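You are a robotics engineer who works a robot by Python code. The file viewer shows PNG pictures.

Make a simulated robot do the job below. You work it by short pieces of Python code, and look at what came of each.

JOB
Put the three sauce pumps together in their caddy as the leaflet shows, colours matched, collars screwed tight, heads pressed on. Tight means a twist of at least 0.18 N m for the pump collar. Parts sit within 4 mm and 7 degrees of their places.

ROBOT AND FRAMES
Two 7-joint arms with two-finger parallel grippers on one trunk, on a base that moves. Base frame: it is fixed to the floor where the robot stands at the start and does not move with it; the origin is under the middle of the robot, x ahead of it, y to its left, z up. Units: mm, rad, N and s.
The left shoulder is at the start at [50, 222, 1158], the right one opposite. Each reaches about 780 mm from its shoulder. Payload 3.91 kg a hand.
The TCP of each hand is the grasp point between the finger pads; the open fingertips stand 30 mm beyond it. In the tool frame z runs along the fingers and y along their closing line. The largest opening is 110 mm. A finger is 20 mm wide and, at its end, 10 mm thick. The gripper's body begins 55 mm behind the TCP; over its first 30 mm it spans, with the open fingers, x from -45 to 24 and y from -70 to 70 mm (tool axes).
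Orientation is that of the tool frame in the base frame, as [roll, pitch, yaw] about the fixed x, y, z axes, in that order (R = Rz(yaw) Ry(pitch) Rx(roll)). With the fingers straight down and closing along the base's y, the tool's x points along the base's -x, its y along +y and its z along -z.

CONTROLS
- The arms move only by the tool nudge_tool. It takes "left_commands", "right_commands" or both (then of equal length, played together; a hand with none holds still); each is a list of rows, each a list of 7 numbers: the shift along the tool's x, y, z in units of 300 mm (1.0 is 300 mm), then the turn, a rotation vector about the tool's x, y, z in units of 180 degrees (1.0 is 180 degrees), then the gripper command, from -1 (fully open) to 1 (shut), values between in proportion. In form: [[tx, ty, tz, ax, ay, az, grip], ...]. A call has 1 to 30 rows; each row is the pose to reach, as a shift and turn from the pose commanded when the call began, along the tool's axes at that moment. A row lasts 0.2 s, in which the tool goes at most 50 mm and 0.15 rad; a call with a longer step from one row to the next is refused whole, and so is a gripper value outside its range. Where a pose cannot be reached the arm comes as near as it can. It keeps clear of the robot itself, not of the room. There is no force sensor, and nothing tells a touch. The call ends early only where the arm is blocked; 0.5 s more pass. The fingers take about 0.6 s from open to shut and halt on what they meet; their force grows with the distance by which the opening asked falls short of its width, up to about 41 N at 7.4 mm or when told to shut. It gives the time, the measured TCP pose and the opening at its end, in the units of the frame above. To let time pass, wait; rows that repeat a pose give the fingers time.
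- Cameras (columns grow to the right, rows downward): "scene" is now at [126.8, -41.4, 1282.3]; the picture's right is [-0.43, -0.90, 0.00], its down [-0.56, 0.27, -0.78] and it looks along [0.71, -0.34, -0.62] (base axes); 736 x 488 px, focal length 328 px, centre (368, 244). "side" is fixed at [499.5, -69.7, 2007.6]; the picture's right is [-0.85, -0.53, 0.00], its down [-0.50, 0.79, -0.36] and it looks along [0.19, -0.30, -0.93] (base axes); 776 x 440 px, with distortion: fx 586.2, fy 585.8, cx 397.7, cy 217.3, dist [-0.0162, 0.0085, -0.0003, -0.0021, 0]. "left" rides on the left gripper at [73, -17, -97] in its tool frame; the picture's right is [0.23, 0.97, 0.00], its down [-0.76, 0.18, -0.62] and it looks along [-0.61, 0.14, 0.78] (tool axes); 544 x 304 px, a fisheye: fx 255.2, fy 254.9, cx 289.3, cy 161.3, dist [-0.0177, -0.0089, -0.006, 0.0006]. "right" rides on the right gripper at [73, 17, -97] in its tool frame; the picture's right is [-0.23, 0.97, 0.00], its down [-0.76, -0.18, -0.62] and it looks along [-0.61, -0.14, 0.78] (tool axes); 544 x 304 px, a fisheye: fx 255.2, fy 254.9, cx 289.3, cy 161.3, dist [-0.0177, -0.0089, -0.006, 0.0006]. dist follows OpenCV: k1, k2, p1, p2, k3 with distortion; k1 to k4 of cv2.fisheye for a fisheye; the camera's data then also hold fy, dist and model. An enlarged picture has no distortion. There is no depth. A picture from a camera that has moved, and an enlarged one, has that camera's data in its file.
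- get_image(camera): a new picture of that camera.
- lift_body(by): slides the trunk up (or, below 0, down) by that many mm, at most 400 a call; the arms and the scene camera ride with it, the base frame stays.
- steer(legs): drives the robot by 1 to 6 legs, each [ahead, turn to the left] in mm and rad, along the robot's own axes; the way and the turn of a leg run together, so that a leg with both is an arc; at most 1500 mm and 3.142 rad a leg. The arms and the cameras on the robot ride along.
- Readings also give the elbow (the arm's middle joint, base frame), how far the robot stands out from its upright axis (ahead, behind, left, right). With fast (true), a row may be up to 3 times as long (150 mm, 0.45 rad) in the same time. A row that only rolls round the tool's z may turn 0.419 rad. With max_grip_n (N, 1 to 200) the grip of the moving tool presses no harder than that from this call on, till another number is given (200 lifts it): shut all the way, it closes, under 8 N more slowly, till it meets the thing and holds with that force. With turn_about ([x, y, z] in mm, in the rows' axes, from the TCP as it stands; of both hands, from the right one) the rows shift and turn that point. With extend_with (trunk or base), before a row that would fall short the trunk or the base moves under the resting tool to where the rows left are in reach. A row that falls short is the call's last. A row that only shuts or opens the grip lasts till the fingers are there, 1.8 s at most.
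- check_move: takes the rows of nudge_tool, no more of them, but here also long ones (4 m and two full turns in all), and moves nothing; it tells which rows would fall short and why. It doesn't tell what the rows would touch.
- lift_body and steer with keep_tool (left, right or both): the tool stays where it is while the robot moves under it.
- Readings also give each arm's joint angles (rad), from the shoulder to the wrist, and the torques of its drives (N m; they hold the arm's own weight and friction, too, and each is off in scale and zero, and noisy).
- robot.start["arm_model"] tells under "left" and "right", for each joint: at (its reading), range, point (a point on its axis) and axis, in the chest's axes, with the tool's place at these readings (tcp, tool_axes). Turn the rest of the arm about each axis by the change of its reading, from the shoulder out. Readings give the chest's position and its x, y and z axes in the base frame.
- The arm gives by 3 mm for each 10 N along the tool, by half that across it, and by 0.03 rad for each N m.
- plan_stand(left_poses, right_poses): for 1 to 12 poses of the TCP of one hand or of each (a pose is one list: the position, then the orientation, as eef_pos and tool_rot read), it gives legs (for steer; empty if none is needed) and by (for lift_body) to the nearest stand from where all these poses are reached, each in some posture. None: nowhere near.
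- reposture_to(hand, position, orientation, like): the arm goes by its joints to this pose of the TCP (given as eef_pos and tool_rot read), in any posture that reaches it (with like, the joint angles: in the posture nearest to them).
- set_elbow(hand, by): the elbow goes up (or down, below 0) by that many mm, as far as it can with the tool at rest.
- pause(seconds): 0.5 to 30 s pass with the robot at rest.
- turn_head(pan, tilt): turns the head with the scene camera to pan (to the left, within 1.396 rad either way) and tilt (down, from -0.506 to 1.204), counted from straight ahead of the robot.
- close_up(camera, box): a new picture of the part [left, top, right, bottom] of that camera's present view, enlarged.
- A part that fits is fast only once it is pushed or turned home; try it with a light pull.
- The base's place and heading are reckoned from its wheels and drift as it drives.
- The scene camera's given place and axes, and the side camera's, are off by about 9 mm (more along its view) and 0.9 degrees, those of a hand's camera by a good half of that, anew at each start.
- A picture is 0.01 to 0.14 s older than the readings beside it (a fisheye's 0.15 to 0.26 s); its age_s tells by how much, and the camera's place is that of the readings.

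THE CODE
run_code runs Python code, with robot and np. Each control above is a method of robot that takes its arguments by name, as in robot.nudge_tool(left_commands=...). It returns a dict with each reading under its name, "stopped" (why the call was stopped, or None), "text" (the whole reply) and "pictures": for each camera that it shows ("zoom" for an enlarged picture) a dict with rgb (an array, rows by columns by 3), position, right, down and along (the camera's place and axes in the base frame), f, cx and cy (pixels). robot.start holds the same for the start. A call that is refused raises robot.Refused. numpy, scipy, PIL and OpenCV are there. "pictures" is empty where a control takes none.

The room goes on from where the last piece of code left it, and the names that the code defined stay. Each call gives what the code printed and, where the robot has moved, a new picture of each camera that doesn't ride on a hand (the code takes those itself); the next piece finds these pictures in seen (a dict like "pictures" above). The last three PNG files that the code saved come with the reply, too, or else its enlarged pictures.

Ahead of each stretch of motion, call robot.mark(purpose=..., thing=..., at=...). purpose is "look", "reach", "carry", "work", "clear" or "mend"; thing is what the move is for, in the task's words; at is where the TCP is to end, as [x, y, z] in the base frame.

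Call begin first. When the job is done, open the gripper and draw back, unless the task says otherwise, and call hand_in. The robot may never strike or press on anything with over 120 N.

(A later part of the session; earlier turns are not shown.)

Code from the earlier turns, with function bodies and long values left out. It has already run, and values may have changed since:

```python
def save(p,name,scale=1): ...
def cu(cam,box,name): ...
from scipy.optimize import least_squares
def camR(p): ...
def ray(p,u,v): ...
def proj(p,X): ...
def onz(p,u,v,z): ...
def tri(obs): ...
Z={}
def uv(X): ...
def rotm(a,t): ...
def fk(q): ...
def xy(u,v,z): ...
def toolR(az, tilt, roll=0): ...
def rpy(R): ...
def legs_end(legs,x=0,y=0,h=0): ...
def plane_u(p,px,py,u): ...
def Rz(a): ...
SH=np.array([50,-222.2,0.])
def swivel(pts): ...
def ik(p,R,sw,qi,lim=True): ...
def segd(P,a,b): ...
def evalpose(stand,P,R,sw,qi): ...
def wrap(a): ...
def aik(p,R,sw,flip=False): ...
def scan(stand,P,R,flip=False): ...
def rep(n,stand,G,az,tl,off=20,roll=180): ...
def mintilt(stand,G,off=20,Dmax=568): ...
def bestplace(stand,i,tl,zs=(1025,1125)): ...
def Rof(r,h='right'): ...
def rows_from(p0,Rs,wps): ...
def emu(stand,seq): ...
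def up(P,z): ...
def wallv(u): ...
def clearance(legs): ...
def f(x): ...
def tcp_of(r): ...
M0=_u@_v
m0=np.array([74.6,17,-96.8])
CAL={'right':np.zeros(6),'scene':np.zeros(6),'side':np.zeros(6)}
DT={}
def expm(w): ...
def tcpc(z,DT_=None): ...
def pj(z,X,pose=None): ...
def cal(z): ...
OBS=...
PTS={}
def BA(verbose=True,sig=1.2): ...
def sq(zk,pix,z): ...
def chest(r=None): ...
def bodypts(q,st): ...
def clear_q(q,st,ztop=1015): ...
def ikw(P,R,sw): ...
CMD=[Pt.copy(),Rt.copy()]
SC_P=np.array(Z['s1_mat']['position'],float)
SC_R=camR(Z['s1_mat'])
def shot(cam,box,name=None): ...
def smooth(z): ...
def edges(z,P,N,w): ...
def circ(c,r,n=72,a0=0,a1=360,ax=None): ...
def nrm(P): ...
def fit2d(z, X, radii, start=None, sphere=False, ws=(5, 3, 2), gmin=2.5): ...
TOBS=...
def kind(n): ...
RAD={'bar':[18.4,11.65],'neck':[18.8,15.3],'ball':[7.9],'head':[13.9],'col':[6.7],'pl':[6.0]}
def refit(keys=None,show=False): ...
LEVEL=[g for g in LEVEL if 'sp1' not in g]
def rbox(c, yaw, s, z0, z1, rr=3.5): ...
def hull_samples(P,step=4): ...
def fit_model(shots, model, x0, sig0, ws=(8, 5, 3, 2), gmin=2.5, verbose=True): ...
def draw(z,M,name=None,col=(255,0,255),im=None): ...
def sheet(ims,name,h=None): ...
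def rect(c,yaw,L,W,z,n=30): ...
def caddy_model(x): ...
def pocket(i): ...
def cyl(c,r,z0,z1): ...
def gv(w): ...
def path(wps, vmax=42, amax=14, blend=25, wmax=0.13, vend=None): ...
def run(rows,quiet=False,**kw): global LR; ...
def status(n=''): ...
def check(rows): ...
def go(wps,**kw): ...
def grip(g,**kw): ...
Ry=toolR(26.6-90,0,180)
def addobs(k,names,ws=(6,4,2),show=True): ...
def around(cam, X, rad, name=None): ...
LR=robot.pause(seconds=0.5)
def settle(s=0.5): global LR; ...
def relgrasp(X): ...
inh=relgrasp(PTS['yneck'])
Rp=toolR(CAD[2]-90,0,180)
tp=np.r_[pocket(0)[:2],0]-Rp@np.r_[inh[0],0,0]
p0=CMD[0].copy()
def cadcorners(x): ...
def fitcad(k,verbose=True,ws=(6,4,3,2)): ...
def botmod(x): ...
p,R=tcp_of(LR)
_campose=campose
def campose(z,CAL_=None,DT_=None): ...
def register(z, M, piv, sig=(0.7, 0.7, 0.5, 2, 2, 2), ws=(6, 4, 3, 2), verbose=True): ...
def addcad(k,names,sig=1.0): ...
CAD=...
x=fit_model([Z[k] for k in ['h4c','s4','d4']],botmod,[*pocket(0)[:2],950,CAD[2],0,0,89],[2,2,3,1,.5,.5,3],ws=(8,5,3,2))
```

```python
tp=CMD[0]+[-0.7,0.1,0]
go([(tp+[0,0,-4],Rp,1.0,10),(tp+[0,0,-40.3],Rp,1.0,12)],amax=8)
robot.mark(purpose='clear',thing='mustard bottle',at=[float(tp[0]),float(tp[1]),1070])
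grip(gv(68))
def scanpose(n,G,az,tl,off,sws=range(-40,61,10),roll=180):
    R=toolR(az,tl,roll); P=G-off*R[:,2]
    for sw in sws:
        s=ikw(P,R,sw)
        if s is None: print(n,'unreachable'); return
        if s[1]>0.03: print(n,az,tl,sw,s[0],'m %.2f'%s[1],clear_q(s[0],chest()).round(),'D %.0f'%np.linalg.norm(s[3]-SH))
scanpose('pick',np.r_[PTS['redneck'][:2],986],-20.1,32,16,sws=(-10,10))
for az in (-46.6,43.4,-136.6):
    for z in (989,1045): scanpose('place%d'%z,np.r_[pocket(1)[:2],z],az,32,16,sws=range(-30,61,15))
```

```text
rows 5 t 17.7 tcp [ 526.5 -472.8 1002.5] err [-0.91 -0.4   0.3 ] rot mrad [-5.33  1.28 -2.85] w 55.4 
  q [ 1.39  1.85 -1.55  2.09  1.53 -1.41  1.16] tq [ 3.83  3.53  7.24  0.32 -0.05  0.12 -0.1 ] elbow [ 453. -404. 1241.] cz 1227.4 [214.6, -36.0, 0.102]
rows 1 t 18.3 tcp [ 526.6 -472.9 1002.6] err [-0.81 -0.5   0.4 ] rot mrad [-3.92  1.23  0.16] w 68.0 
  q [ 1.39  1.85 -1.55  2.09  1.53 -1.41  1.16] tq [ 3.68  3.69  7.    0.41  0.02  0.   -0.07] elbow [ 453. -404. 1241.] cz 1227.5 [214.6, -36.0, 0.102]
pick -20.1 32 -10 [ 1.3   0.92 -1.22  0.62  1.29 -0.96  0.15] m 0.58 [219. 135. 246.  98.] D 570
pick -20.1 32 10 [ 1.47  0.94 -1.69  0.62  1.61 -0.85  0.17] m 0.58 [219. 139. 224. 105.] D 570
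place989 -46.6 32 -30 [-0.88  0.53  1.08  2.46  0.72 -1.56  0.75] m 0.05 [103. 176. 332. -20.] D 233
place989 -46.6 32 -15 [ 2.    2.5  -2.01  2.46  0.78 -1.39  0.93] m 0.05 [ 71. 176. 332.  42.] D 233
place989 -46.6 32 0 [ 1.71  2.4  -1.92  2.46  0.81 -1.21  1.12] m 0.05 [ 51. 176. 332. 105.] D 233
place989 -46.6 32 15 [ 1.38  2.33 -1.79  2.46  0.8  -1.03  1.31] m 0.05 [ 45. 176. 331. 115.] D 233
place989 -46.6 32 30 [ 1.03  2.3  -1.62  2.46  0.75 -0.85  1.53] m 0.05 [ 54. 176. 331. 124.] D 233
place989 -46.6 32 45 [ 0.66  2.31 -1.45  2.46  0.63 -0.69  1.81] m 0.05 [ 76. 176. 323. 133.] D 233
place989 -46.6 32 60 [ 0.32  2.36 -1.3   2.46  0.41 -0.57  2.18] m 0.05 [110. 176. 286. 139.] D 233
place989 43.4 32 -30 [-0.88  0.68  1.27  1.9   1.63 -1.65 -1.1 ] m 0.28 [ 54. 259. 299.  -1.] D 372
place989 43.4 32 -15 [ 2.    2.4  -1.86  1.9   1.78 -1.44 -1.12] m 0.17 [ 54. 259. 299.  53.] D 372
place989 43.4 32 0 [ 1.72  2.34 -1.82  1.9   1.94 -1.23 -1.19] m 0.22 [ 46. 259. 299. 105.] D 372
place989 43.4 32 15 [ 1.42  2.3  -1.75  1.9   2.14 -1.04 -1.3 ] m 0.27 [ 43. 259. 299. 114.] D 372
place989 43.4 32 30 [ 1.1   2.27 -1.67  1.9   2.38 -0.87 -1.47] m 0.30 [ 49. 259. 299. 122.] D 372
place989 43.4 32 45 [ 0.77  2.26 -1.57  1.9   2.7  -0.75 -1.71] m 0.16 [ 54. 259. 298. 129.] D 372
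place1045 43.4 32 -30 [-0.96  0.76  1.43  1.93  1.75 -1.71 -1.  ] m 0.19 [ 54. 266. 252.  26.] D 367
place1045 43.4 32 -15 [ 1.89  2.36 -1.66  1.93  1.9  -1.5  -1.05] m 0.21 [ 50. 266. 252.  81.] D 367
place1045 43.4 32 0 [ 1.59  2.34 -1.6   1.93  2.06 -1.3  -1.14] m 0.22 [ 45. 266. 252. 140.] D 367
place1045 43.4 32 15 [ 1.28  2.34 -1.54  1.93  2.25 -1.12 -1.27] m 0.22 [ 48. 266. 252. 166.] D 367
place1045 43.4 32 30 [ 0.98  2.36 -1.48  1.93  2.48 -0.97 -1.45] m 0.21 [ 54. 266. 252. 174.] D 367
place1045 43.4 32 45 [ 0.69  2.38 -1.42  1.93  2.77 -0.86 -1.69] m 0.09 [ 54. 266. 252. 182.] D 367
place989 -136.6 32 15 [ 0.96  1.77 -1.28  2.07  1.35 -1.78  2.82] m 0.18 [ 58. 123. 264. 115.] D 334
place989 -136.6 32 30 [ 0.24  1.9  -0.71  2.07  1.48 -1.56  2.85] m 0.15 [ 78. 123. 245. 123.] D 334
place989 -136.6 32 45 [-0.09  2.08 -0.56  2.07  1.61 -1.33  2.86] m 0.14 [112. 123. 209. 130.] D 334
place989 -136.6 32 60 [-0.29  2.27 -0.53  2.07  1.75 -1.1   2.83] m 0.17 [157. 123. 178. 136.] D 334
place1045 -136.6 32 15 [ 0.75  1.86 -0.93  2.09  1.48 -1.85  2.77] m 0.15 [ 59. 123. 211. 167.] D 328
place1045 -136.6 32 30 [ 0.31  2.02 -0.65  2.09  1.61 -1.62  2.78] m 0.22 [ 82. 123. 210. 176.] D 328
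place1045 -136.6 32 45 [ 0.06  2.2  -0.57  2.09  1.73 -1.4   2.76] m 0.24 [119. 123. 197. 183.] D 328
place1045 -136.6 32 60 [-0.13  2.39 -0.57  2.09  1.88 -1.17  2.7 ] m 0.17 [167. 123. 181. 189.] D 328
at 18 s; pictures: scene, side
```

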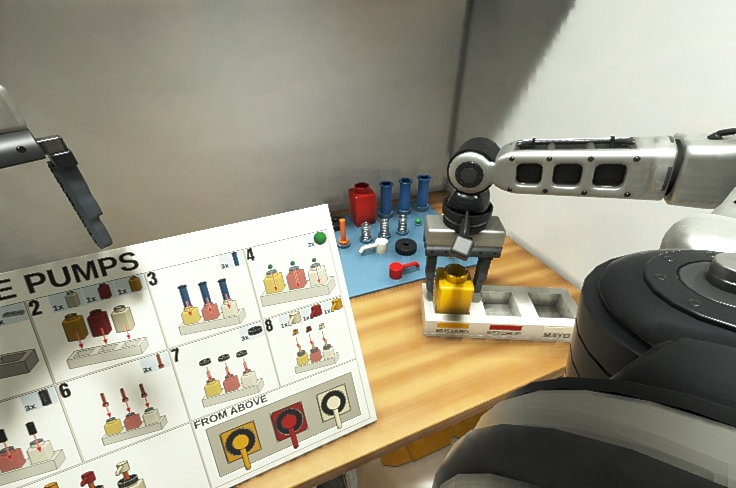

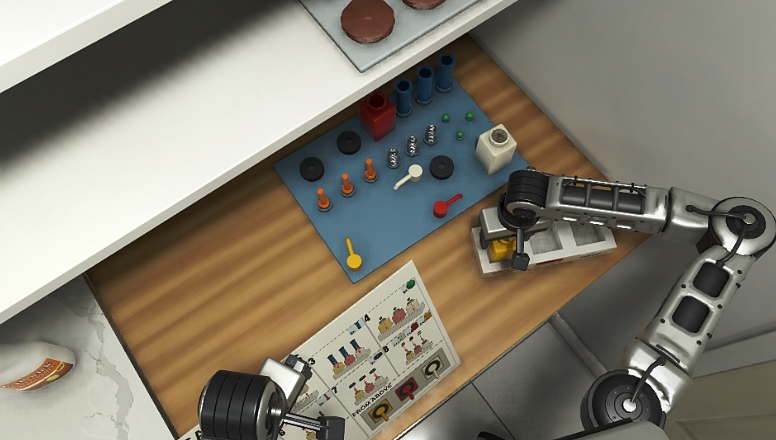

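```python
Rr_=toolR(-20.1,29,180); hz=np.array([np.cos(np.radians(-20.1)),np.sin(np.radians(-20.1)),0])
Gr=np.r_[PTS['redneck'][:2],988]-13*hz; Tr=Gr-16*Rr_[:,2]
robot.mark(purpose='reach',thing='ketchup bottle',at=[float(a) for a in Tr])
p0=CMD[0].copy()
go([(p0+[0,0,72],Rp,gv(68)),(Tr-62*Rr_[:,2],Rr_,gv(63))],blend=30)
settle()
Z['h5']=around('right',PTS['redneck']+[-10,-25,-20],70,'a.png'); Z['s5']=around('scene',pocket(0)+[0,0,40],70,'b.png')
```

```text
rows 13 t 21.5 tcp [ 826.8 -561.7 1056.3] err [-1.15  1.18  0.08] rot mrad [-1.05  3.73  0.97] w 63.4 
  q [ 1.43  1.13 -1.36  0.99  1.31 -1.13  0.34] tq [14.73  4.03  6.36  1.45 -0.27  0.66 -0.03] elbow [ 611. -275. 1213.] cz 1228.7 [214.6, -36.0, 0.102]
rows - t 22.0 tcp [ 826.8 -561.7 1056. ] err [-1.15  1.18 -0.22] rot mrad [-1.05  3.73  0.97] w 63.4 
  q [ 1.43  1.13 -1.36  0.99  1.31 -1.13  0.34] tq [15.29  4.09  6.56  1.07 -0.2   0.54 -0.06] elbow [ 611. -275. 1213.] cz 1228.7 [214.6, -36.0, 0.102]
at 22 s; pictures: scene, side, a.png, b.png
```

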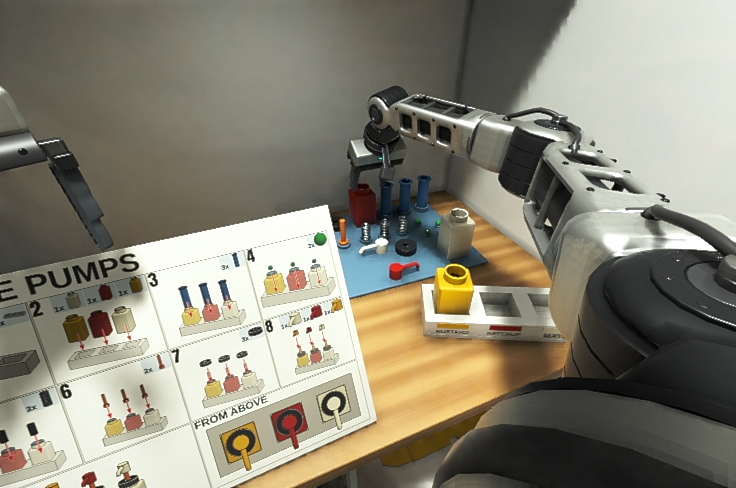

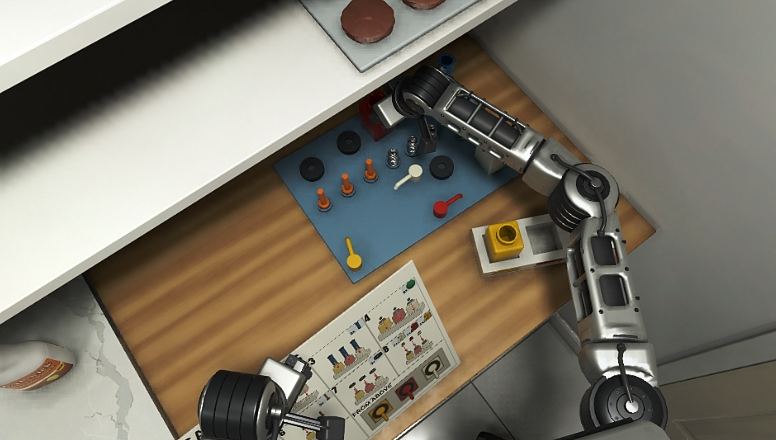

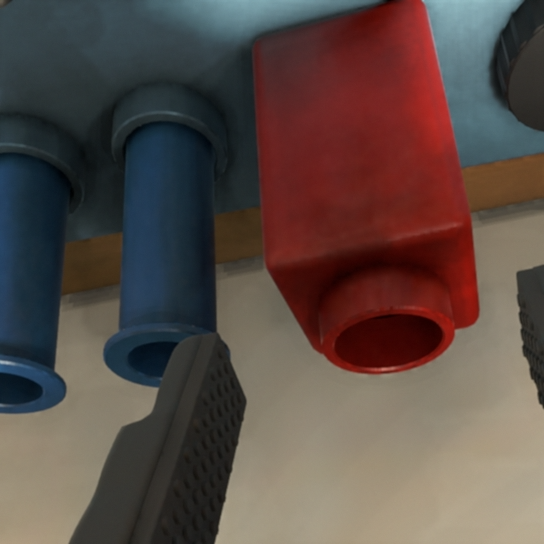

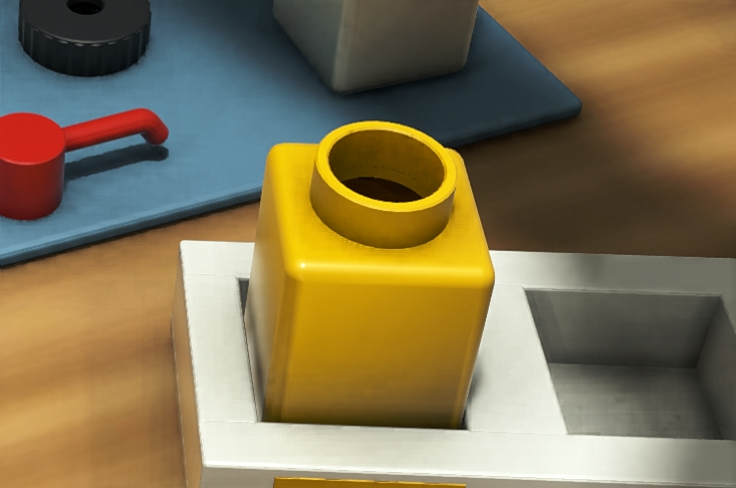

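```python
def tkey(z): return z['t'] if z['cam']=='right' else -z['t']
def _campose(z,CAL_=None,DT_=None):
    c=(CAL if CAL_ is None else CAL_)[z['cam']]; D=DT if DT_ is None else DT_
    if z['cam']=='right':
        p,R=tcpc(z,D); return p+R@(m0+c[:3]),R@M0@expm(c[3:]/1000)
    if z['cam']=='scene':
        d=D.get(-z.get('t',0),np.zeros(6))
        return SC_P+[0,0,z['cz']-1228.7]+SC_R@c[:3]+d[:3],expm(d[3:]/1000)@SC_R@expm(c[3:]/1000)
    if '_R' not in z: z['_R']=camR(z)
    R=z['_R']; return np.array(z['position'])+R@c[:3],R@expm(c[3:]/1000)
from scipy.sparse import lil_matrix
def BA(verbose=True,sig=0.7):
    names=sorted({n for o in OBS.values() for n in o})
    ts=sorted({tkey(Z[k]) for k in OBS if Z[k]['cam']!='side' and OBS[k]}); cams=['right','scene','side']; idx={n:i for i,n in enumerate(names)}
    x0=np.r_[np.concatenate([CAL[c] for c in cams]),np.concatenate([DT.get(t,np.zeros(6)) for t in ts]),np.concatenate([PTS[n] for n in names]),9.5,30.]
    pre=[(k,np.array([idx[n] for n in o]),np.array(list(o.values()),float)) for k,o in OBS.items() if o]
    LV=[np.array([idx[n] for n in g if n in idx]) for g in LEVEL]; LV=[g for g in LV if len(g)>1]
    def un(x):
        return {c:x[6*i:6*i+6] for i,c in enumerate(cams)},{t:x[18+6*i:24+6*i] for i,t in enumerate(ts)},x[18+6*len(ts):-2].reshape(-1,3)
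    def f(x,parts=False):
        C,D,X=un(x); res=[]
        for k,ii,uvs in pre: res.append(((pj(Z[k],X[ii],campose(Z[k],C,D))-uvs)/Z[k].get('sig',sig)).ravel())
        if parts: return res
        for k,(a,s,b),uvs in TOBS:
            z=Z[k]; p,R=tcpc(z,D); res.append((pj(z,p+R@np.array([np.sign(a)*x[-2],s*z['w']/2,x[-1]]),campose(z,C,D))[0]-uvs)/(z['f']*0.4/170))
        res.append([(x[-2]-10)/1.0,(x[-1]-30)/0.7])
        res+= [C['right']/[4,4,4,7,7,7],C['scene']/[6,6,8,10,10,10],C['side']/[9,9,10,14,14,14]]
        res+=[D[t]/([.35,.35,.35,1,1,1] if t>0 else [.4,.4,.4,.7,.7,.7])/(2 if t==10.3 else 1) for t in ts]
        for g in LV: res.append((X[g,2]-X[g,2].mean())/0.15)
        return np.concatenate(res)
    s=least_squares(f,x0,loss='soft_l1',x_scale=1.0,max_nfev=15,ftol=1e-5)
    C,D,X=un(s.x); CAL.update(C); DT.update(D); PTS.update({n:X[idx[n]] for n in names})
    sd=np.sqrt(np.diag(np.linalg.pinv(s.jac.T@s.jac)))
    if verbose:
        for i,c in enumerate(cams): print(c,CAL[c],'+-',sd[6*i:6*i+6])
        print('finger',s.x[-2:],'cost %.1f'%s.cost,'ptsd',np.median(sd[18+6*len(ts):-2].reshape(-1,3),0))
        for t in ts:
            if t>0: print('DT',t,DT[t],end=' ')
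        print()
        for (k,ii,_),r_ in zip(pre,f(s.x,True)):
            e=np.linalg.norm(r_.reshape(-1,2),axis=1)*Z[k].get('sig',sig)
            if e.max()>1.5: print(k,'max %.1f'%e.max(),names[ii[e.argmax()]],end=' | ')
        print()
for k in ['h4c','s4','d4']: Z[k].pop('corr',None)
Z['h5r']=around('right',PTS['redneck'],40); addobs('h5r',['redneck'],ws=(10,6,3,2))
Z['h5b']=around('right',PTS['bar2'],70); addobs('h5b',['bar2','bar3'],ws=(8,5,3,2))
Z['h5c']=around('right',PTS['col2'],50); addobs('h5c',['col2'],ws=(5,3,2))
Z['h5a']=around('right',PTS['ballA'],50); addobs('h5a',['ballA'],ws=(5,3,2))
Z['h5p']=around('right',PTS['pl2'],70); addobs('h5p',['pl1','pl2','pl3'],ws=(5,3,2))
sheet([draw(Z[k],[('curve',circ(PTS[n],r)) for n in ns for r in RAD[kind(n)]]) for k,ns in [('h5r',['redneck']),('h5b',['bar2','bar3']),('h5p',['pl1','pl2','pl3'])]],'a.png')
BA()
```

```text
h5r redneck px off [2.6 2.4] mm/px 0.16 [18.65 15.17] 0.69 True
h5b bar2 px off [3.2 1.9] mm/px 0.39 [18.26 11.39] 0.72 True
h5b bar3 px off [3.7 1.6] mm/px 0.44 [18.32 11.4 ] 0.65 True
h5c col2 px off [1.2 2.7] mm/px 0.27 [6.73] 0.85 True
h5a ballA px off [2.7 3.2] mm/px 0.44 [7.67] 0.67 True
h5p pl1 px off [-0.9  3.4] mm/px 0.82 [5.98] 0.79 True
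h5p pl2 px off [0.1 2.6] mm/px 0.68 [5.89] 0.67 True
h5p pl3 px off [1.  2.2] mm/px 0.58 [5.87] 0.83 True
right [ 3.13 -0.41 -1.14  9.96 -5.5  -4.58] +- [0.32 0.27 0.85 1.37 1.28 1.27]
scene [-3.09  1.36 -8.74  0.88 -4.89 11.45] +- [1.04 1.29 0.96 1.52 1.53 1.37]
side [-0.69 -5.16  6.96  1.18 -3.31  3.04] +- [2.05 2.02 1.33 1.78 1.85 1.25]
finger [ 9.47 29.46] cost 40.0 ptsd [0.54 0.52 1.  ]
DT 7.1 [-0.25 -0.17 -0.03 -0.36  0.9   0.44] DT 10.3 [-0.03  0.07 -0.27 -0.85  0.48 -1.13] DT 12.5 [ 0.23  0.06  0.   -0.09 -0.05  0.08] DT 16.5 [ 0.41  0.1   0.13  0.16 -0.34 -0.03] DT 22.0 [-0.37 -0.03 -0.03  0.05 -0.21 -0.11] 
s1_cad max 1.7 p2FL | h1_cad max 1.7 p0FL | h2_c max 1.5 p2BL |
at 22 s; pictures: a.png
```

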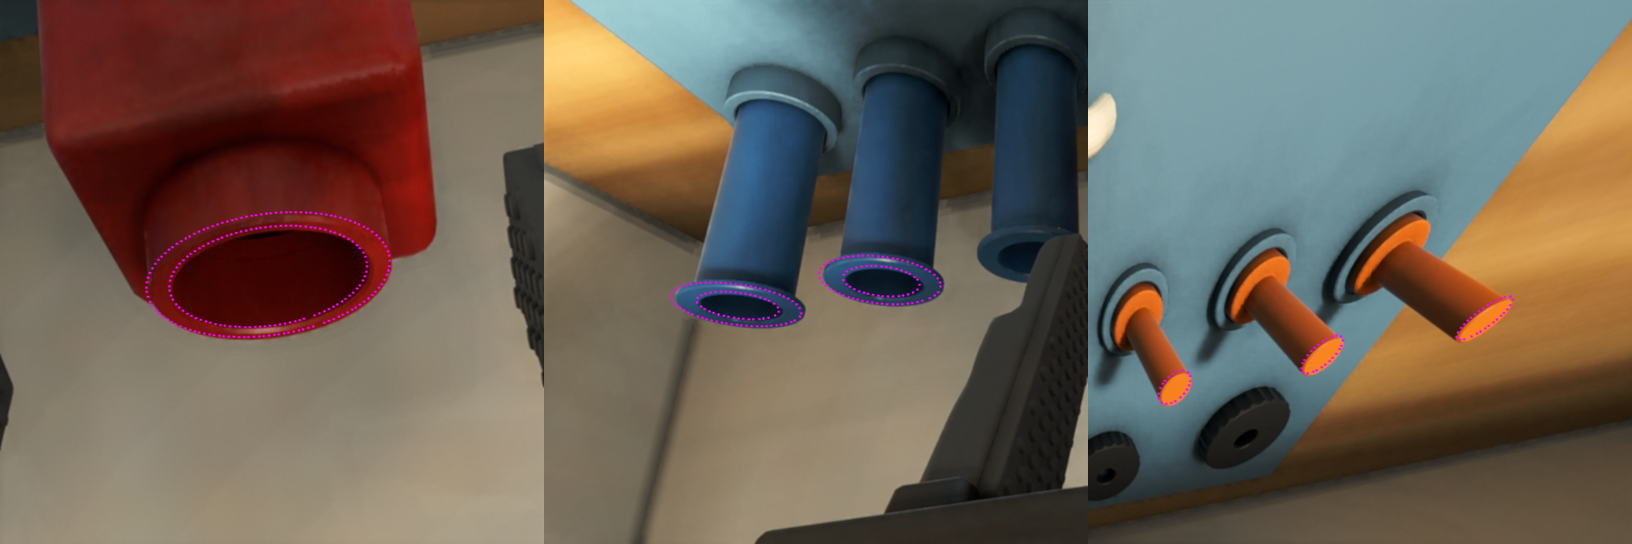

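```python
c=PTS['redneck']; mod=lambda x:[('hull',rbox(c[:2]+x[:2],np.radians(x[2]),55.2,907,x[3]))]
x=fit_model([Z[k] for k in ['h5','h5r','s1_mat','sd_mat']],mod,[0,0,70,995.5],[.3,.3,3,2],ws=(6,4,3,2)); yaw_r=x[2]
CAD=fit_model([Z[k] for k in ['s1_cad','h1_cad','sd_cad','h2_c','h4c','h4d','s4']],caddy_model,CAD,[2,2,1,2,2,2,2,2],ws=(3,2,2))
print(PTS['redneck'],PTS['bar1'])
def now(): return tcpc({'tcp':tcp_of(LR),'t':LR['time']})
def aimerr(): return now()[0]-CMD[0]
Rr_=toolR(yaw_r-90,29,180); hz=np.array([np.cos(np.radians(yaw_r-90)),np.sin(np.radians(yaw_r-90)),0]); lf=np.array([-hz[1],hz[0],0])
Gr=np.r_[PTS['redneck'][:2],988]-13*hz+0.3*lf; Tr=Gr-16*Rr_[:,2]; e=aimerr(); print(e)
go([(Tr-e-45*Rr_[:,2],Rr_,gv(62.5),20),(Tr-e,Rr_,gv(62.5),18)],amax=10)
grip(1.0)
Z['h6']=around('right',PTS['redneck']+[0,0,-20],60,'a.png')
```

```text
fit [ -0.08   0.1   70.03 995.37] +- [0.13 0.07 0.15 0.12] inl 0.42
fit [ 465.06 -531.73   43.51  940.76  263.49   91.85   85.86   58.35] +- [0.04 0.07 0.03 0.1  0.14 0.13 0.07 0.08] inl 0.53
[ 876.02 -580.36 1009.52] [ 852.99 -642.95 1001.28]
[-1.52  1.15 -0.25]
rows 6 t 23.7 tcp [ 858.1 -573.5 1002.2] err [-0.04  0.64 -0.05] rot mrad [-1.06  3.73 -1.24] w 63.4 
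  q [ 1.35  0.94 -1.33  0.63  1.37 -1.    0.15] tq [17.21  5.06  4.38  1.01 -0.19  0.63 -0.06] elbow [ 637. -226. 1191.] cz 1228.7 [214.6, -36.0, 0.102]
rows 1 t 24.7 tcp [ 858.  -573.7 1002.1] err [-0.14  0.44 -0.15] rot mrad [-1.06  3.73 -1.24] w 55.8 
  q [ 1.35  0.94 -1.33  0.63  1.37 -1.    0.15] tq [17.38  4.68  4.54  1.29 -0.06  0.57 -0.06] elbow [ 637. -226. 1191.] cz 1228.7 [214.6, -36.0, 0.102]
at 25 s; pictures: scene, side, a.png
```

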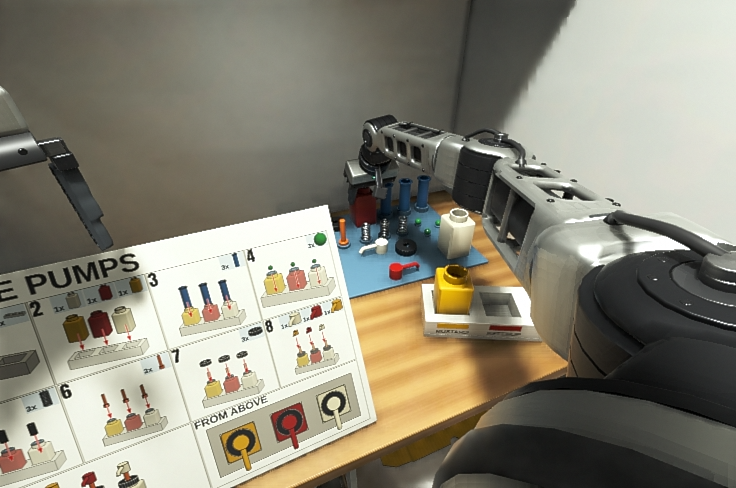

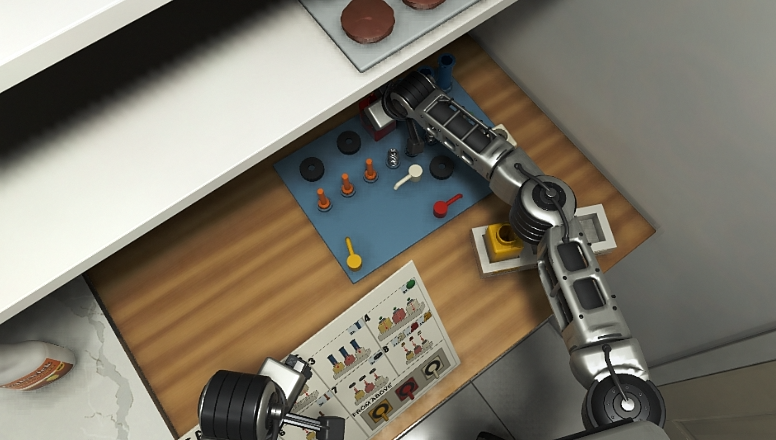

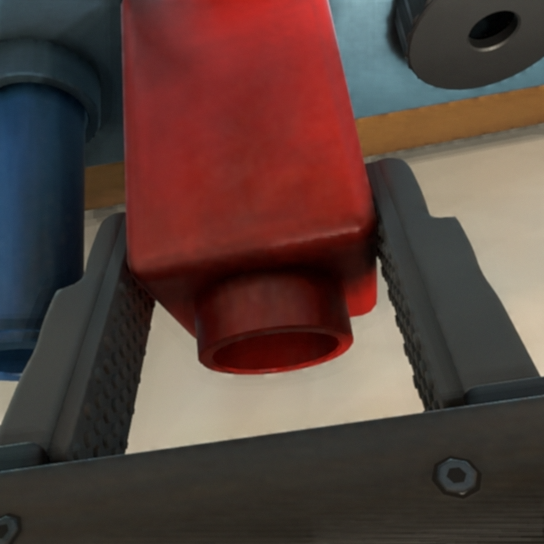

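```python
Z['h6r']=around('right',PTS['redneck'],35)
x=fit_model([Z['h6r']],lambda x:[('curve',circ(PTS['redneck']+x,r)) for r in RAD['neck']],[0,0,0],[1,1,.2],ws=(8,5,3,2))
p,R=now(); inh=R.T@(PTS['redneck']+x-p); print(inh)
Rp=Rz(np.radians(CAD[2]-(yaw_r-90)))@CMD[1]
NZ=PTS['redneck'][2]; 
tp=np.r_[pocket(1)[:2],NZ+(CAD[3]+7-907)]-Rp@inh
robot.mark(purpose='carry',thing='ketchup bottle',at=[float(tp[0]),float(tp[1]),float(tp[2]-38)])
p0=CMD[0].copy(); R0_=CMD[1]
wps=[(p0+[-3,1,130],R0_,1.0),(np.r_[tp[:2],p0[2]+135],Rp,1.0),(tp+[0,0,15],Rp,1.0,30),(tp,Rp,1.0,12)]
rows=path(wps,blend=25); print(check(rows))
print(min(clear_q(ikw(p,R,0)[0],chest())[0] for p,R,g in rows))
run(rows); settle()
Z['h7']=around('right',pocket(1)+[0,0,10],75,'a.png'); Z['s7']=around('scene',pocket(1)+[0,0,20],60,'b.png'); Z['d7']=around('side',pocket(1),60,'c.png')
```

```text
fit [ 1.22 -0.32  0.04] +- [0.35 0.19 0.12] inl 0.49
[-21.53   0.01   3.33]
every row is in reach
40.699479309633944
rows 19 t 28.9 tcp [ 450.9 -544.5 1042.6] err [ 0.66  1.32 -0.15] rot mrad [-1.63 -4.11  0.92] w 55.8 
  q [ 1.74  2.35 -1.66  1.92  1.92 -1.41 -1.11] tq [-2.9  -1.23  7.45  0.93  0.52  0.44 -0.09] elbow [ 307. -411. 1191.] cz 1226.6 [214.6, -36.0, 0.102]
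rows - t 29.4 tcp [ 450.8 -544.5 1042.7] err [ 0.56  1.32 -0.05] rot mrad [-0.31 -4.23 -1.6 ] w 55.8 
  q [ 1.74  2.35 -1.66  1.92  1.92 -1.41 -1.11] tq [-3.35 -2.12  7.83  1.03  0.67  0.3  -0.06] elbow [ 307. -411. 1191.] cz 1226.6 [214.6, -36.0, 0.102]
at 29 s; pictures: scene, side, a.png, b.png, c.png
```

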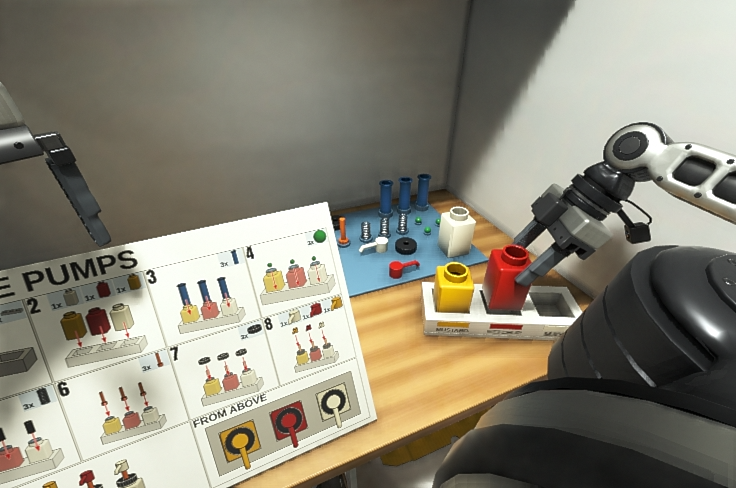

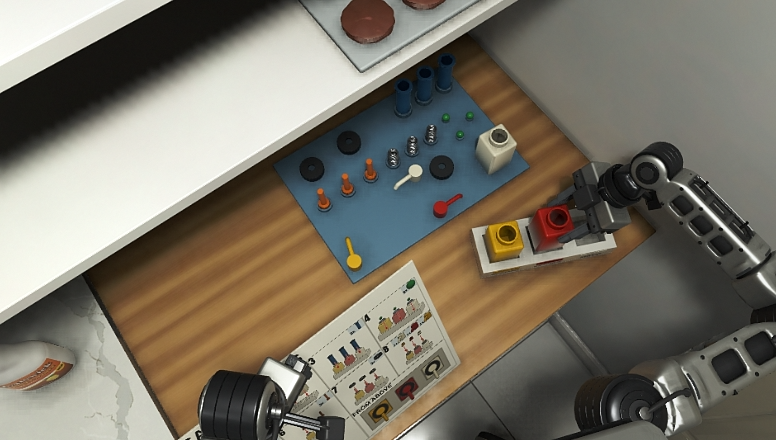

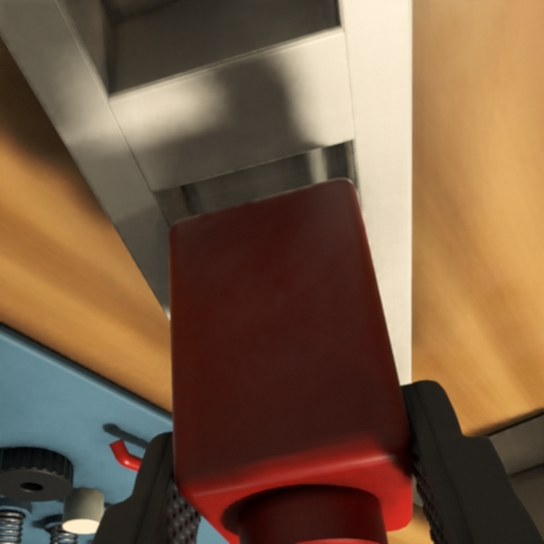

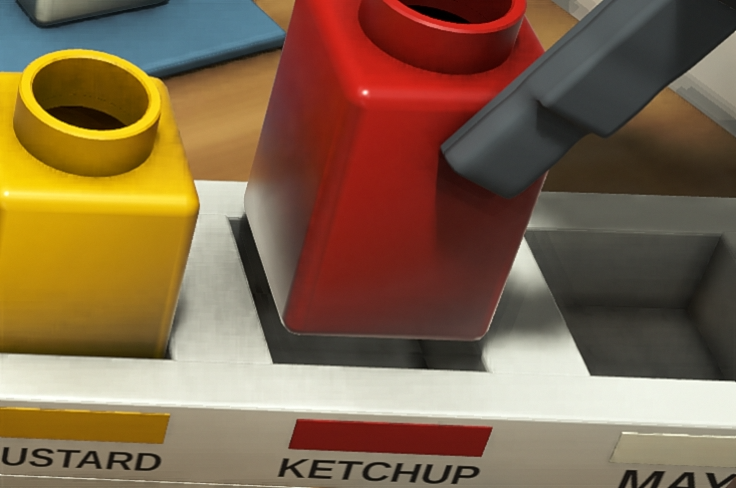

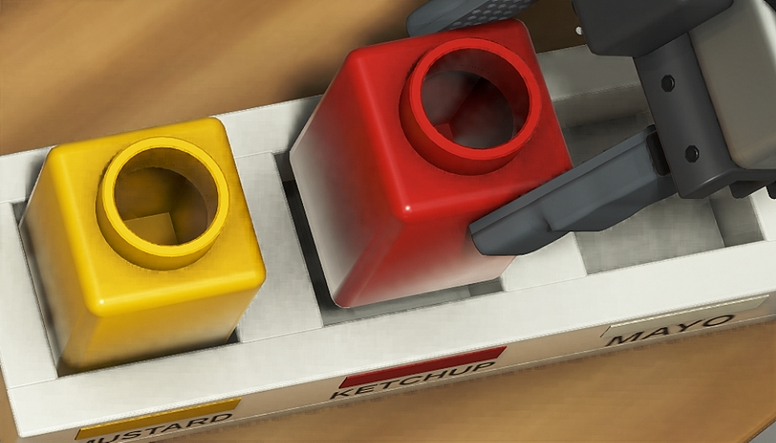

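```python
def botcheck(ks,i):
    for k in ks: register(Z[k],caddy_model(CAD),pocket(i))
    x=fit_model([Z[k] for k in ks],botmod,[*pocket(i)[:2],948,CAD[2],0,0,88.5],[2,2,3,1,.5,.5,.5],ws=(8,5,3,2))
    print('foot - pocket',x[:3]-pocket(i),'yaw',x[3]-CAD[2])
    sheet([draw(Z[k],botmod(x),im=draw(Z[k],caddy_model(CAD),col=(0,255,255))) for k in ks[:2]],'a.png',488)
    return x
x=botcheck(['h7','s7','d7'],1)
```

```text
right registered [-0.69 -0.1  -0.17  0.19 -0.1   0.44]
scene registered [-0.25  0.65 -0.49 -0.15  0.12  0.48]
side registered [-0.   -0.02  0.07 -0.31  0.05  0.59]
fit [ 465.12 -530.82  949.74   43.34   -0.14   -0.12   88.62] +- [0.09 0.13 0.14 0.18 0.14 0.12 0.29] inl 0.46
foot - pocket [0.06 0.91 8.99] yaw -0.17734979790687078
at 29 s; pictures: a.png
```

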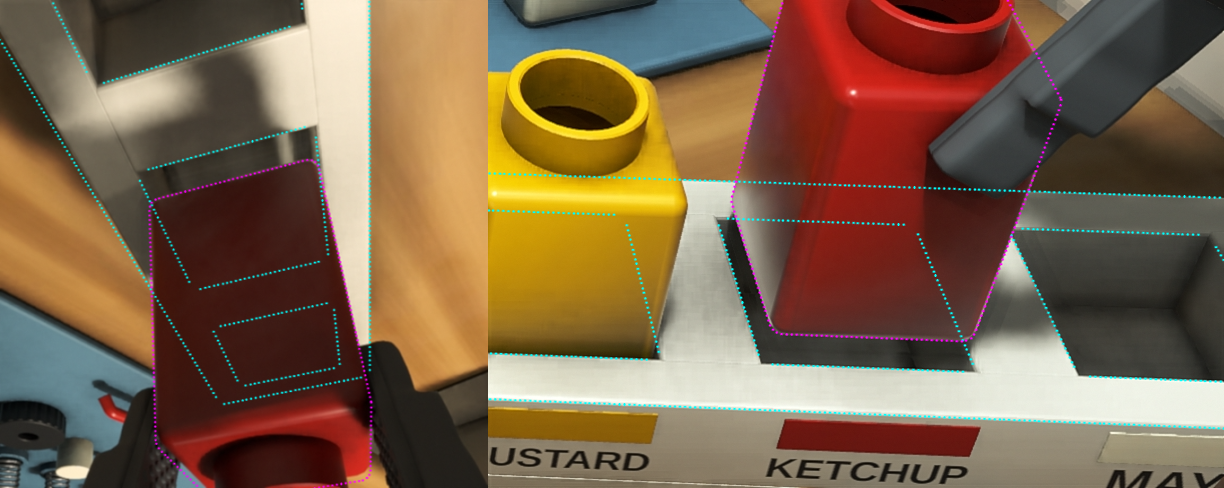

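```python
tp=CMD[0]+[0,-0.7,0]
go([(tp+[0,0,-4],Rp,1.0,10),(tp+[0,0,-39.0],Rp,1.0,12)],amax=8)
robot.mark(purpose='clear',thing='ketchup bottle',at=[float(a) for a in CMD[0]-70*Rp[:,2]])
grip(gv(68),quiet=True)
Gw=np.r_[PTS['whneck'][:2],1000]; Rw=toolR(63.5-90,0,180)
robot.mark(purpose='reach',thing='mayo bottle',at=[float(a) for a in Gw])
p0=CMD[0].copy()
go([(p0-40*Rp[:,2]+[0,0,42],Rp,gv(68)),(Gw+[0,0,80],Rw,gv(70)),(Gw,Rw,gv(70),25)],blend=30)
grip(1.0)
Z['h8']=around('right',PTS['whneck'],35,'a.png')
```

```text
rows 5 t 30.6 tcp [ 451.  -545.8 1003.6] err [ 0.76  0.72 -0.15] rot mrad [ 1.65 -3.75 -0.63] w 55.8 
  q [ 1.78  2.36 -1.8   1.9   1.87 -1.32 -1.17] tq [-3.43 -2.82  6.48  0.79  0.26  0.42 -0.14] elbow [ 305. -405. 1180.] cz 1226.5 [214.6, -36.0, 0.102]
rows 18 t 35.2 tcp [ 633.9 -642.3 1000.3] err [-0.89 -1.01  0.3 ] rot mrad [-0.53  2.5  -0.08] w 69.6 
  q [ 1.28  1.46 -1.37  1.07  1.58 -1.48  0.17] tq [ 8.86  6.56  6.28  0.56  0.04  0.12 -0.05] elbow [ 553. -353. 1213.] cz 1226.8 [214.6, -36.0, 0.102]
rows 1 t 35.9 tcp [ 634.  -642.1 1000.3] err [-0.79 -0.81  0.3 ] rot mrad [-0.53  2.5  -0.08] w 55.7 
  q [ 1.28  1.46 -1.37  1.07  1.58 -1.48  0.17] tq [ 9.04  6.74  6.36  0.15 -0.04 -0.01 -0.06] elbow [ 553. -353. 1213.] cz 1226.8 [214.6, -36.0, 0.102]
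at 36 s; pictures: scene, side, a.png
```

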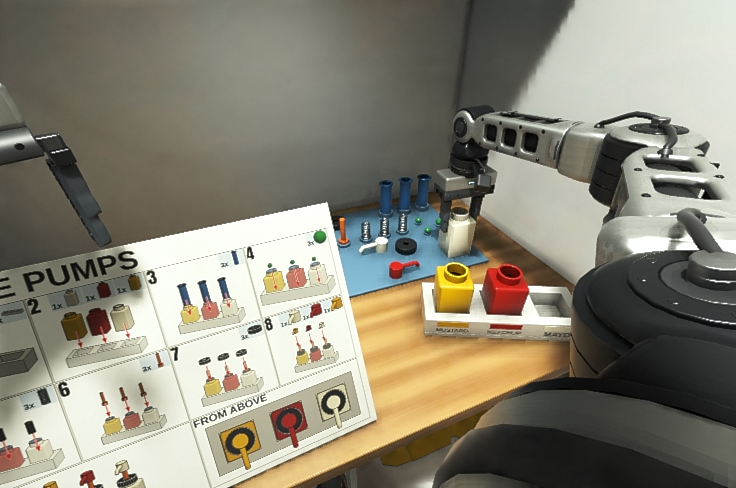

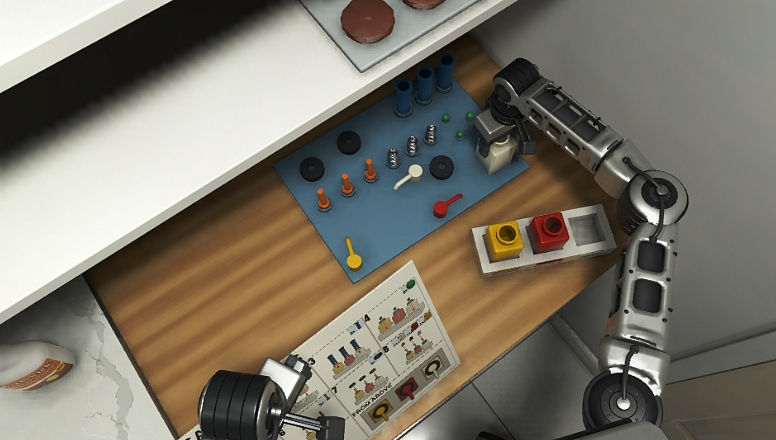

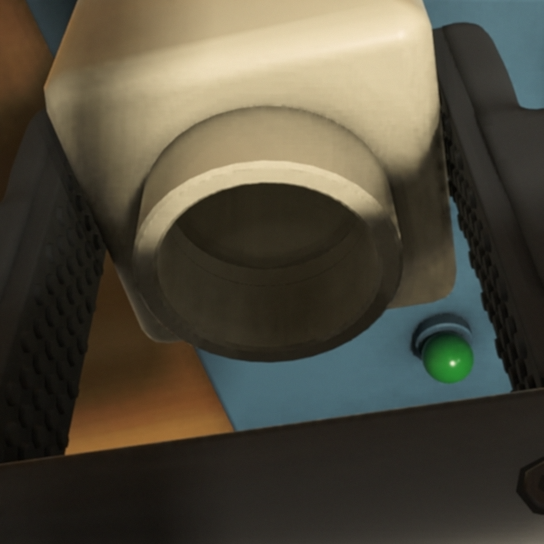

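```python
x=fit_model([Z['h8']],lambda x:[('curve',circ(PTS['whneck']+x,r)) for r in RAD['neck']],[0,0,0],[1.5,1.5,.2],ws=(12,8,5,3,2))
p,R=now(); inh=R.T@(PTS['whneck']+x-p); print(inh)
Rp=toolR(CAD[2]-90,0,180); back=np.array([np.sin(np.radians(CAD[2])),-np.cos(np.radians(CAD[2])),0])
tp=np.r_[pocket(2)[:2],NZ+(CAD[3]+7-907)]-Rp@inh
robot.mark(purpose='carry',thing='mayo bottle',at=[float(tp[0]),float(tp[1]),float(tp[2]-38)])
p0=CMD[0].copy()
rows=path([(p0+[0,0,55],Rw,1.0),(tp+90*back+[0,0,16],Rp,1.0),(tp+[0,0,14],Rp,1.0,30),(tp,Rp,1.0,12)],blend=22); print(check(rows))
run(rows); settle()
Z['h9']=around('right',pocket(2)+[0,0,10],75); Z['s9']=around('scene',pocket(2)+[0,0,20],60); Z['d9']=around('side',pocket(2),60,'c.png')
x=botcheck(['h9','s9','d9'],2)
```

```text
fit [ 0.87 -1.09  0.14] +- [0.12 0.11 0.17] inl 0.42
[-1.6   0.47 -9.4 ]
every row is in reach
rows 12 t 38.6 tcp [ 402.9 -591.2 1042. ] err [ 1.55 -1.19  1.13] rot mrad [-3.24  0.5   0.76] w 55.7 
  q [ 1.48  2.3  -1.54  1.97  1.61 -1.51  0.58] tq [-2.48  1.91  7.81 -0.48 -0.05  0.1  -0.1 ] elbow [ 319. -415. 1249.] cz 1229.7 [214.6, -36.0, 0.102]
rows - t 39.1 tcp [ 403.  -591.2 1041.9] err [ 1.65 -1.19  1.03] rot mrad [-3.96 -0.18 -0.24] w 55.7 
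  q [ 1.48  2.3  -1.54  1.97  1.61 -1.51  0.58] tq [-2.82  3.11  7.53  0.04  0.    0.05 -0.07] elbow [ 319. -415. 1249.] cz 1229.7 [214.6, -36.0, 0.102]
right registered [-0.23  0.75 -0.01 -0.04 -0.06  0.33]
scene registered [-0.07 -0.11  0.05 -0.05  0.29  0.2 ]
side registered [ 0.14 -0.15  0.04  0.05 -0.12 -0.19]
fit [ 404.1  -591.85  949.39   43.27   -0.24   -0.21   88.52] +- [0.08 0.15 0.17 0.18 0.14 0.1  0.26] inl 0.55
foot - pocket [ 1.31 -1.    8.63] yaw -0.24513665344957047
at 39 s; pictures: scene, side, c.png, a.png
```

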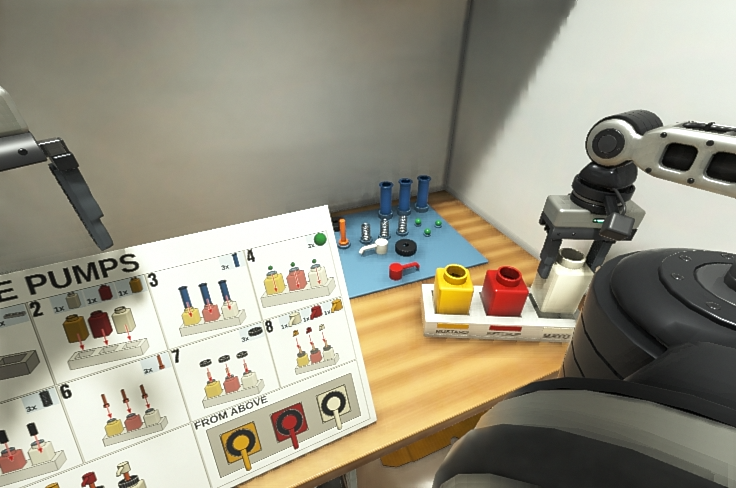

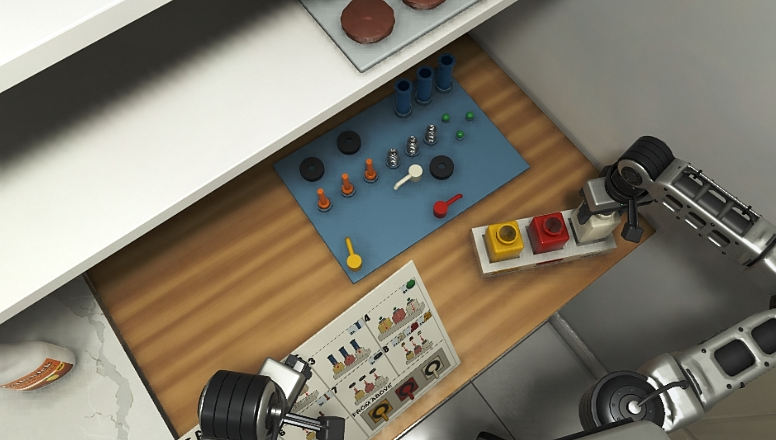

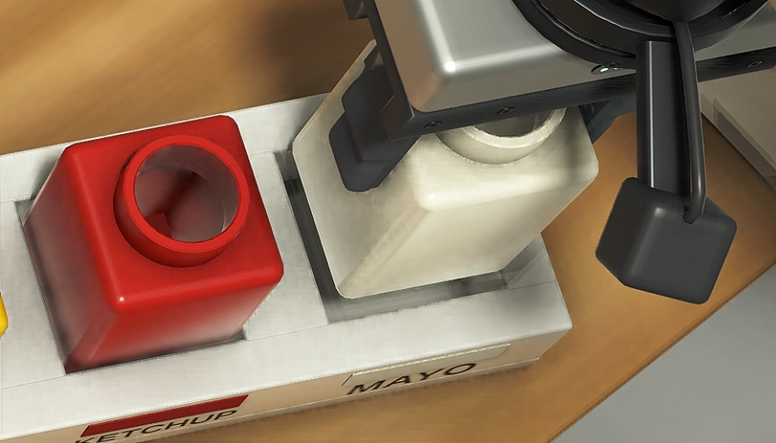

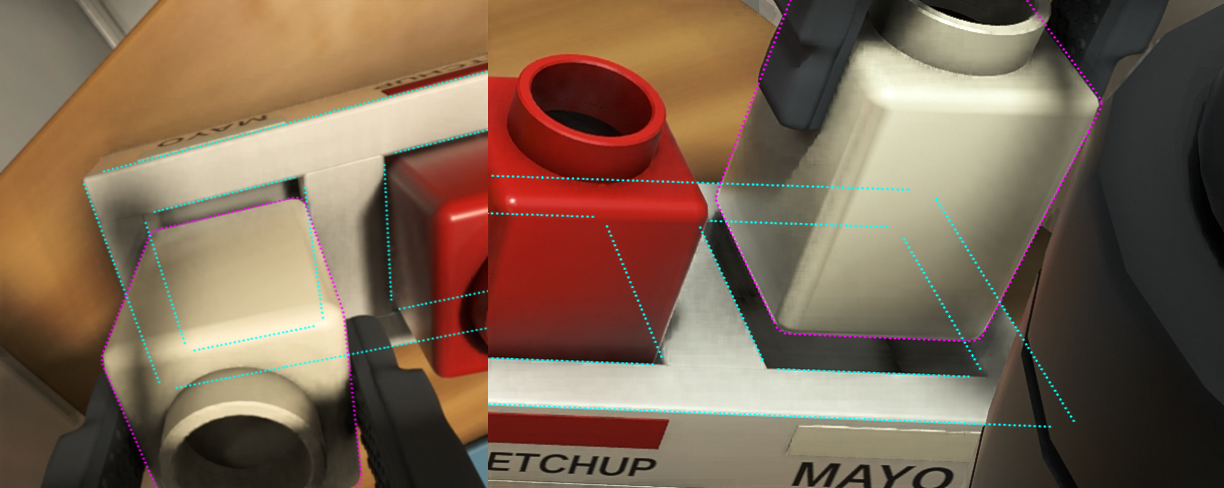

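```python
tp=CMD[0]+[-1.3,1.0,0]
go([(tp+[0,0,-3],Rp,1.0,8),(tp+[0,0,-38.7],Rp,1.0,12)],amax=8)
robot.mark(purpose='clear',thing='mayo bottle',at=[float(a) for a in CMD[0]+[0,0,70]])
grip(gv(68))
def shoulder():
    C,h=chest(); return Rz(h)@SH+C
def tiltfor(G,az,off,D=575):
    for t in np.arange(0,60,0.5):
        if np.linalg.norm(G-(190+off)*toolR(az,t,180)[:,2]-shoulder())<D: return t
def radial(G): d=G-shoulder(); return np.degrees(np.arctan2(d[1],d[0]))
for n,i in [('bar1',2),('bar2',1),('bar3',0)]:
    az=radial(PTS[n]); t=tiltfor(PTS[n],az,24); print(n,az,t)
    for az2 in ([-130,-100,-70,-47,-20] if i==2 else [-47,-10,15,43]):
        R=toolR(az2,t,180); out=[]
        for z in (1026,1125):
            ok=[(sw,s[1],clear_q(s[0],chest())[0]) for sw in range(-30,61,10) for s in [ikw(np.r_[pocket(i)[:2],z]-24*R[:,2],R,sw)] if s is not None and s[1]>0.03]
            out.append((ok[0][0],ok[-1][0],round(max(o[1] for o in ok),2),round(min(o[2] for o in ok))) if ok else None)
        print('   ',az2,out)
```

```text
rows 5 t 40.4 tcp [ 401.2 -589.6 1004.3] err [ 1.15 -0.59  2.13] rot mrad [-6.17 -3.67  1.75] w 55.7 
  q [ 1.48  2.3  -1.67  1.97  1.55 -1.39  0.59] tq [-3.64  2.46  6.27  0.53  0.48 -0.52  0.  ] elbow [ 320. -413. 1246.] cz 1229.7 [214.6, -36.0, 0.102]
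rows 1 t 41.0 tcp [ 401.2 -589.6 1003.3] err [ 1.15 -0.59  1.13] rot mrad [0.32 1.12 1.76] w 67.5 
  q [ 1.48  2.3  -1.67  1.97  1.56 -1.4   0.58] tq [-3.56  1.83  7.39 -0.12  0.1  -0.07 -0.06] elbow [ 319. -415. 1247.] cz 1229.7 [214.6, -36.0, 0.102]
bar1 -34.4925587471455 33.0
    -130 [(0, 60, np.float64(0.37), 37), (10, 50, np.float64(0.25), 48)]
    -100 [(-10, 60, np.float64(0.16), 41), (0, 30, np.float64(0.2), 43)]
    -70 [(-30, 50, np.float64(0.08), 62), (-30, 0, np.float64(0.12), 54)]
    -47 [(-30, -30, np.float64(0.14), 74), None]
    -20 [(-30, -30, np.float64(0.12), 47), None]
bar2 -38.81438504951215 37.5
    -47 [None, None]
    -10 [(-30, -30, np.float64(0.16), 109), (-30, -30, np.float64(0.06), 69)]
    15 [(-30, 40, np.float64(0.18), 63), (-30, -10, np.float64(0.12), 59)]
    43 [(-30, 40, np.float64(0.23), 38), (-30, 30, np.float64(0.26), 38)]
bar3 -42.963769640643164 43.5
    -47 [None, None]
    -10 [None, None]
    15 [(-30, 60, np.float64(0.23), 49), (-30, 20, np.float64(0.2), 49)]
    43 [(-30, 30, np.float64(0.34), 40), (-30, 30, np.float64(0.34), 39)]
at 41 s; pictures: scene, side
```

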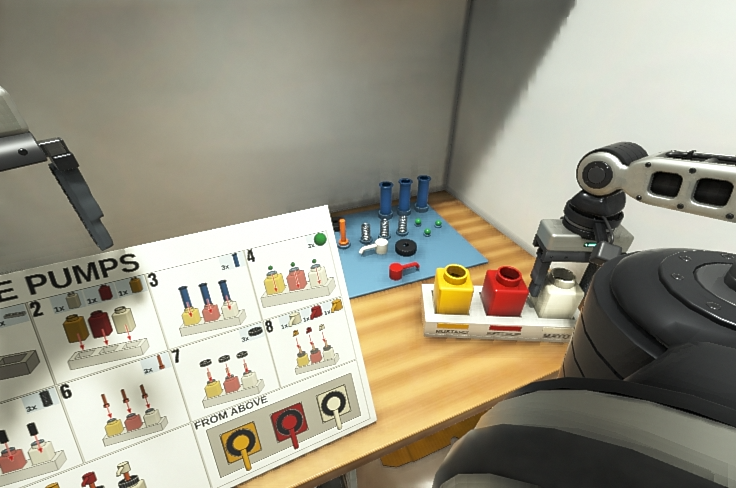

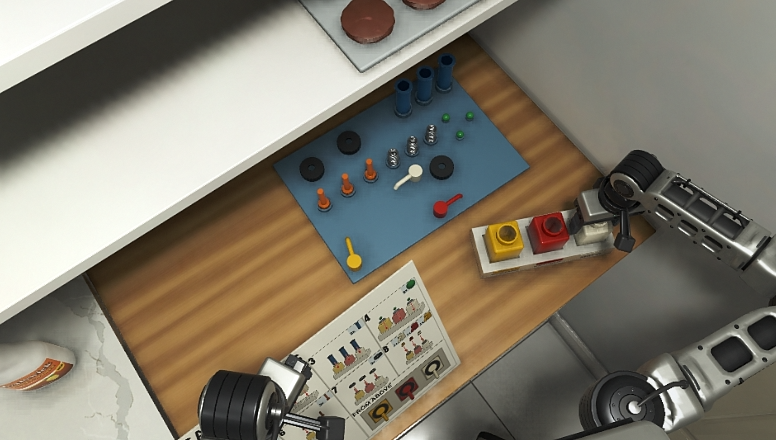

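```python
def barpose(n,az,t,a0=2.0,b0=24.0):
    R=toolR(az,t,180); return PTS[n]+[0,0,-1.4]-R@np.array([a0,0,b0]),R
Tb,Rb=barpose('bar1',-32,33)
robot.mark(purpose='reach',thing='first barrel',at=[float(a) for a in Tb])
p0=CMD[0].copy()
go([(p0+[0,0,72],Rp,gv(68)),(Tb-50*Rb[:,2],Rb,gv(48)),(Tb-22*Rb[:,2],Rb,gv(43),15)],blend=30)
settle()
Z['h10']=around('right',PTS['bar1']+[0,0,-5],45,'a.png')
addobs('h10',['bar1'],ws=(10,6,3,2))
Z['s10']=around('scene',pocket(1)+[0,0,50],110,'b.png'); Z['d10']=around('side',pocket(1)+[0,0,50],100,'c.png')
```

```text
rows 16 t 44.6 tcp [ 832.9 -631.5 1040. ] err [-0.26 -0.93  0.45] rot mrad [ 0.62  1.92 -0.41] w 42.9 
  q [ 1.4   1.06 -1.34  0.72  1.26 -1.01  0.36] tq [15.32  3.5   5.45  0.99 -0.09  0.72 -0.09] elbow [ 624. -259. 1206.] cz 1230.2 [214.6, -36.0, 0.102]
rows - t 45.1 tcp [ 833.2 -631.4 1040. ] err [ 0.04 -0.83  0.45] rot mrad [ 0.62  1.92 -0.41] w 42.9 
  q [ 1.4   1.06 -1.34  0.72  1.26 -1.01  0.36] tq [15.89  4.9   5.06  1.38 -0.24  0.61 -0.05] elbow [ 624. -259. 1206.] cz 1230.2 [214.6, -36.0, 0.102]
h10 bar1 px off [3.1 3.1] mm/px 0.18 [18.08 14.03] 0.3 False
at 45 s; pictures: scene, side, a.png, b.png, c.png
```

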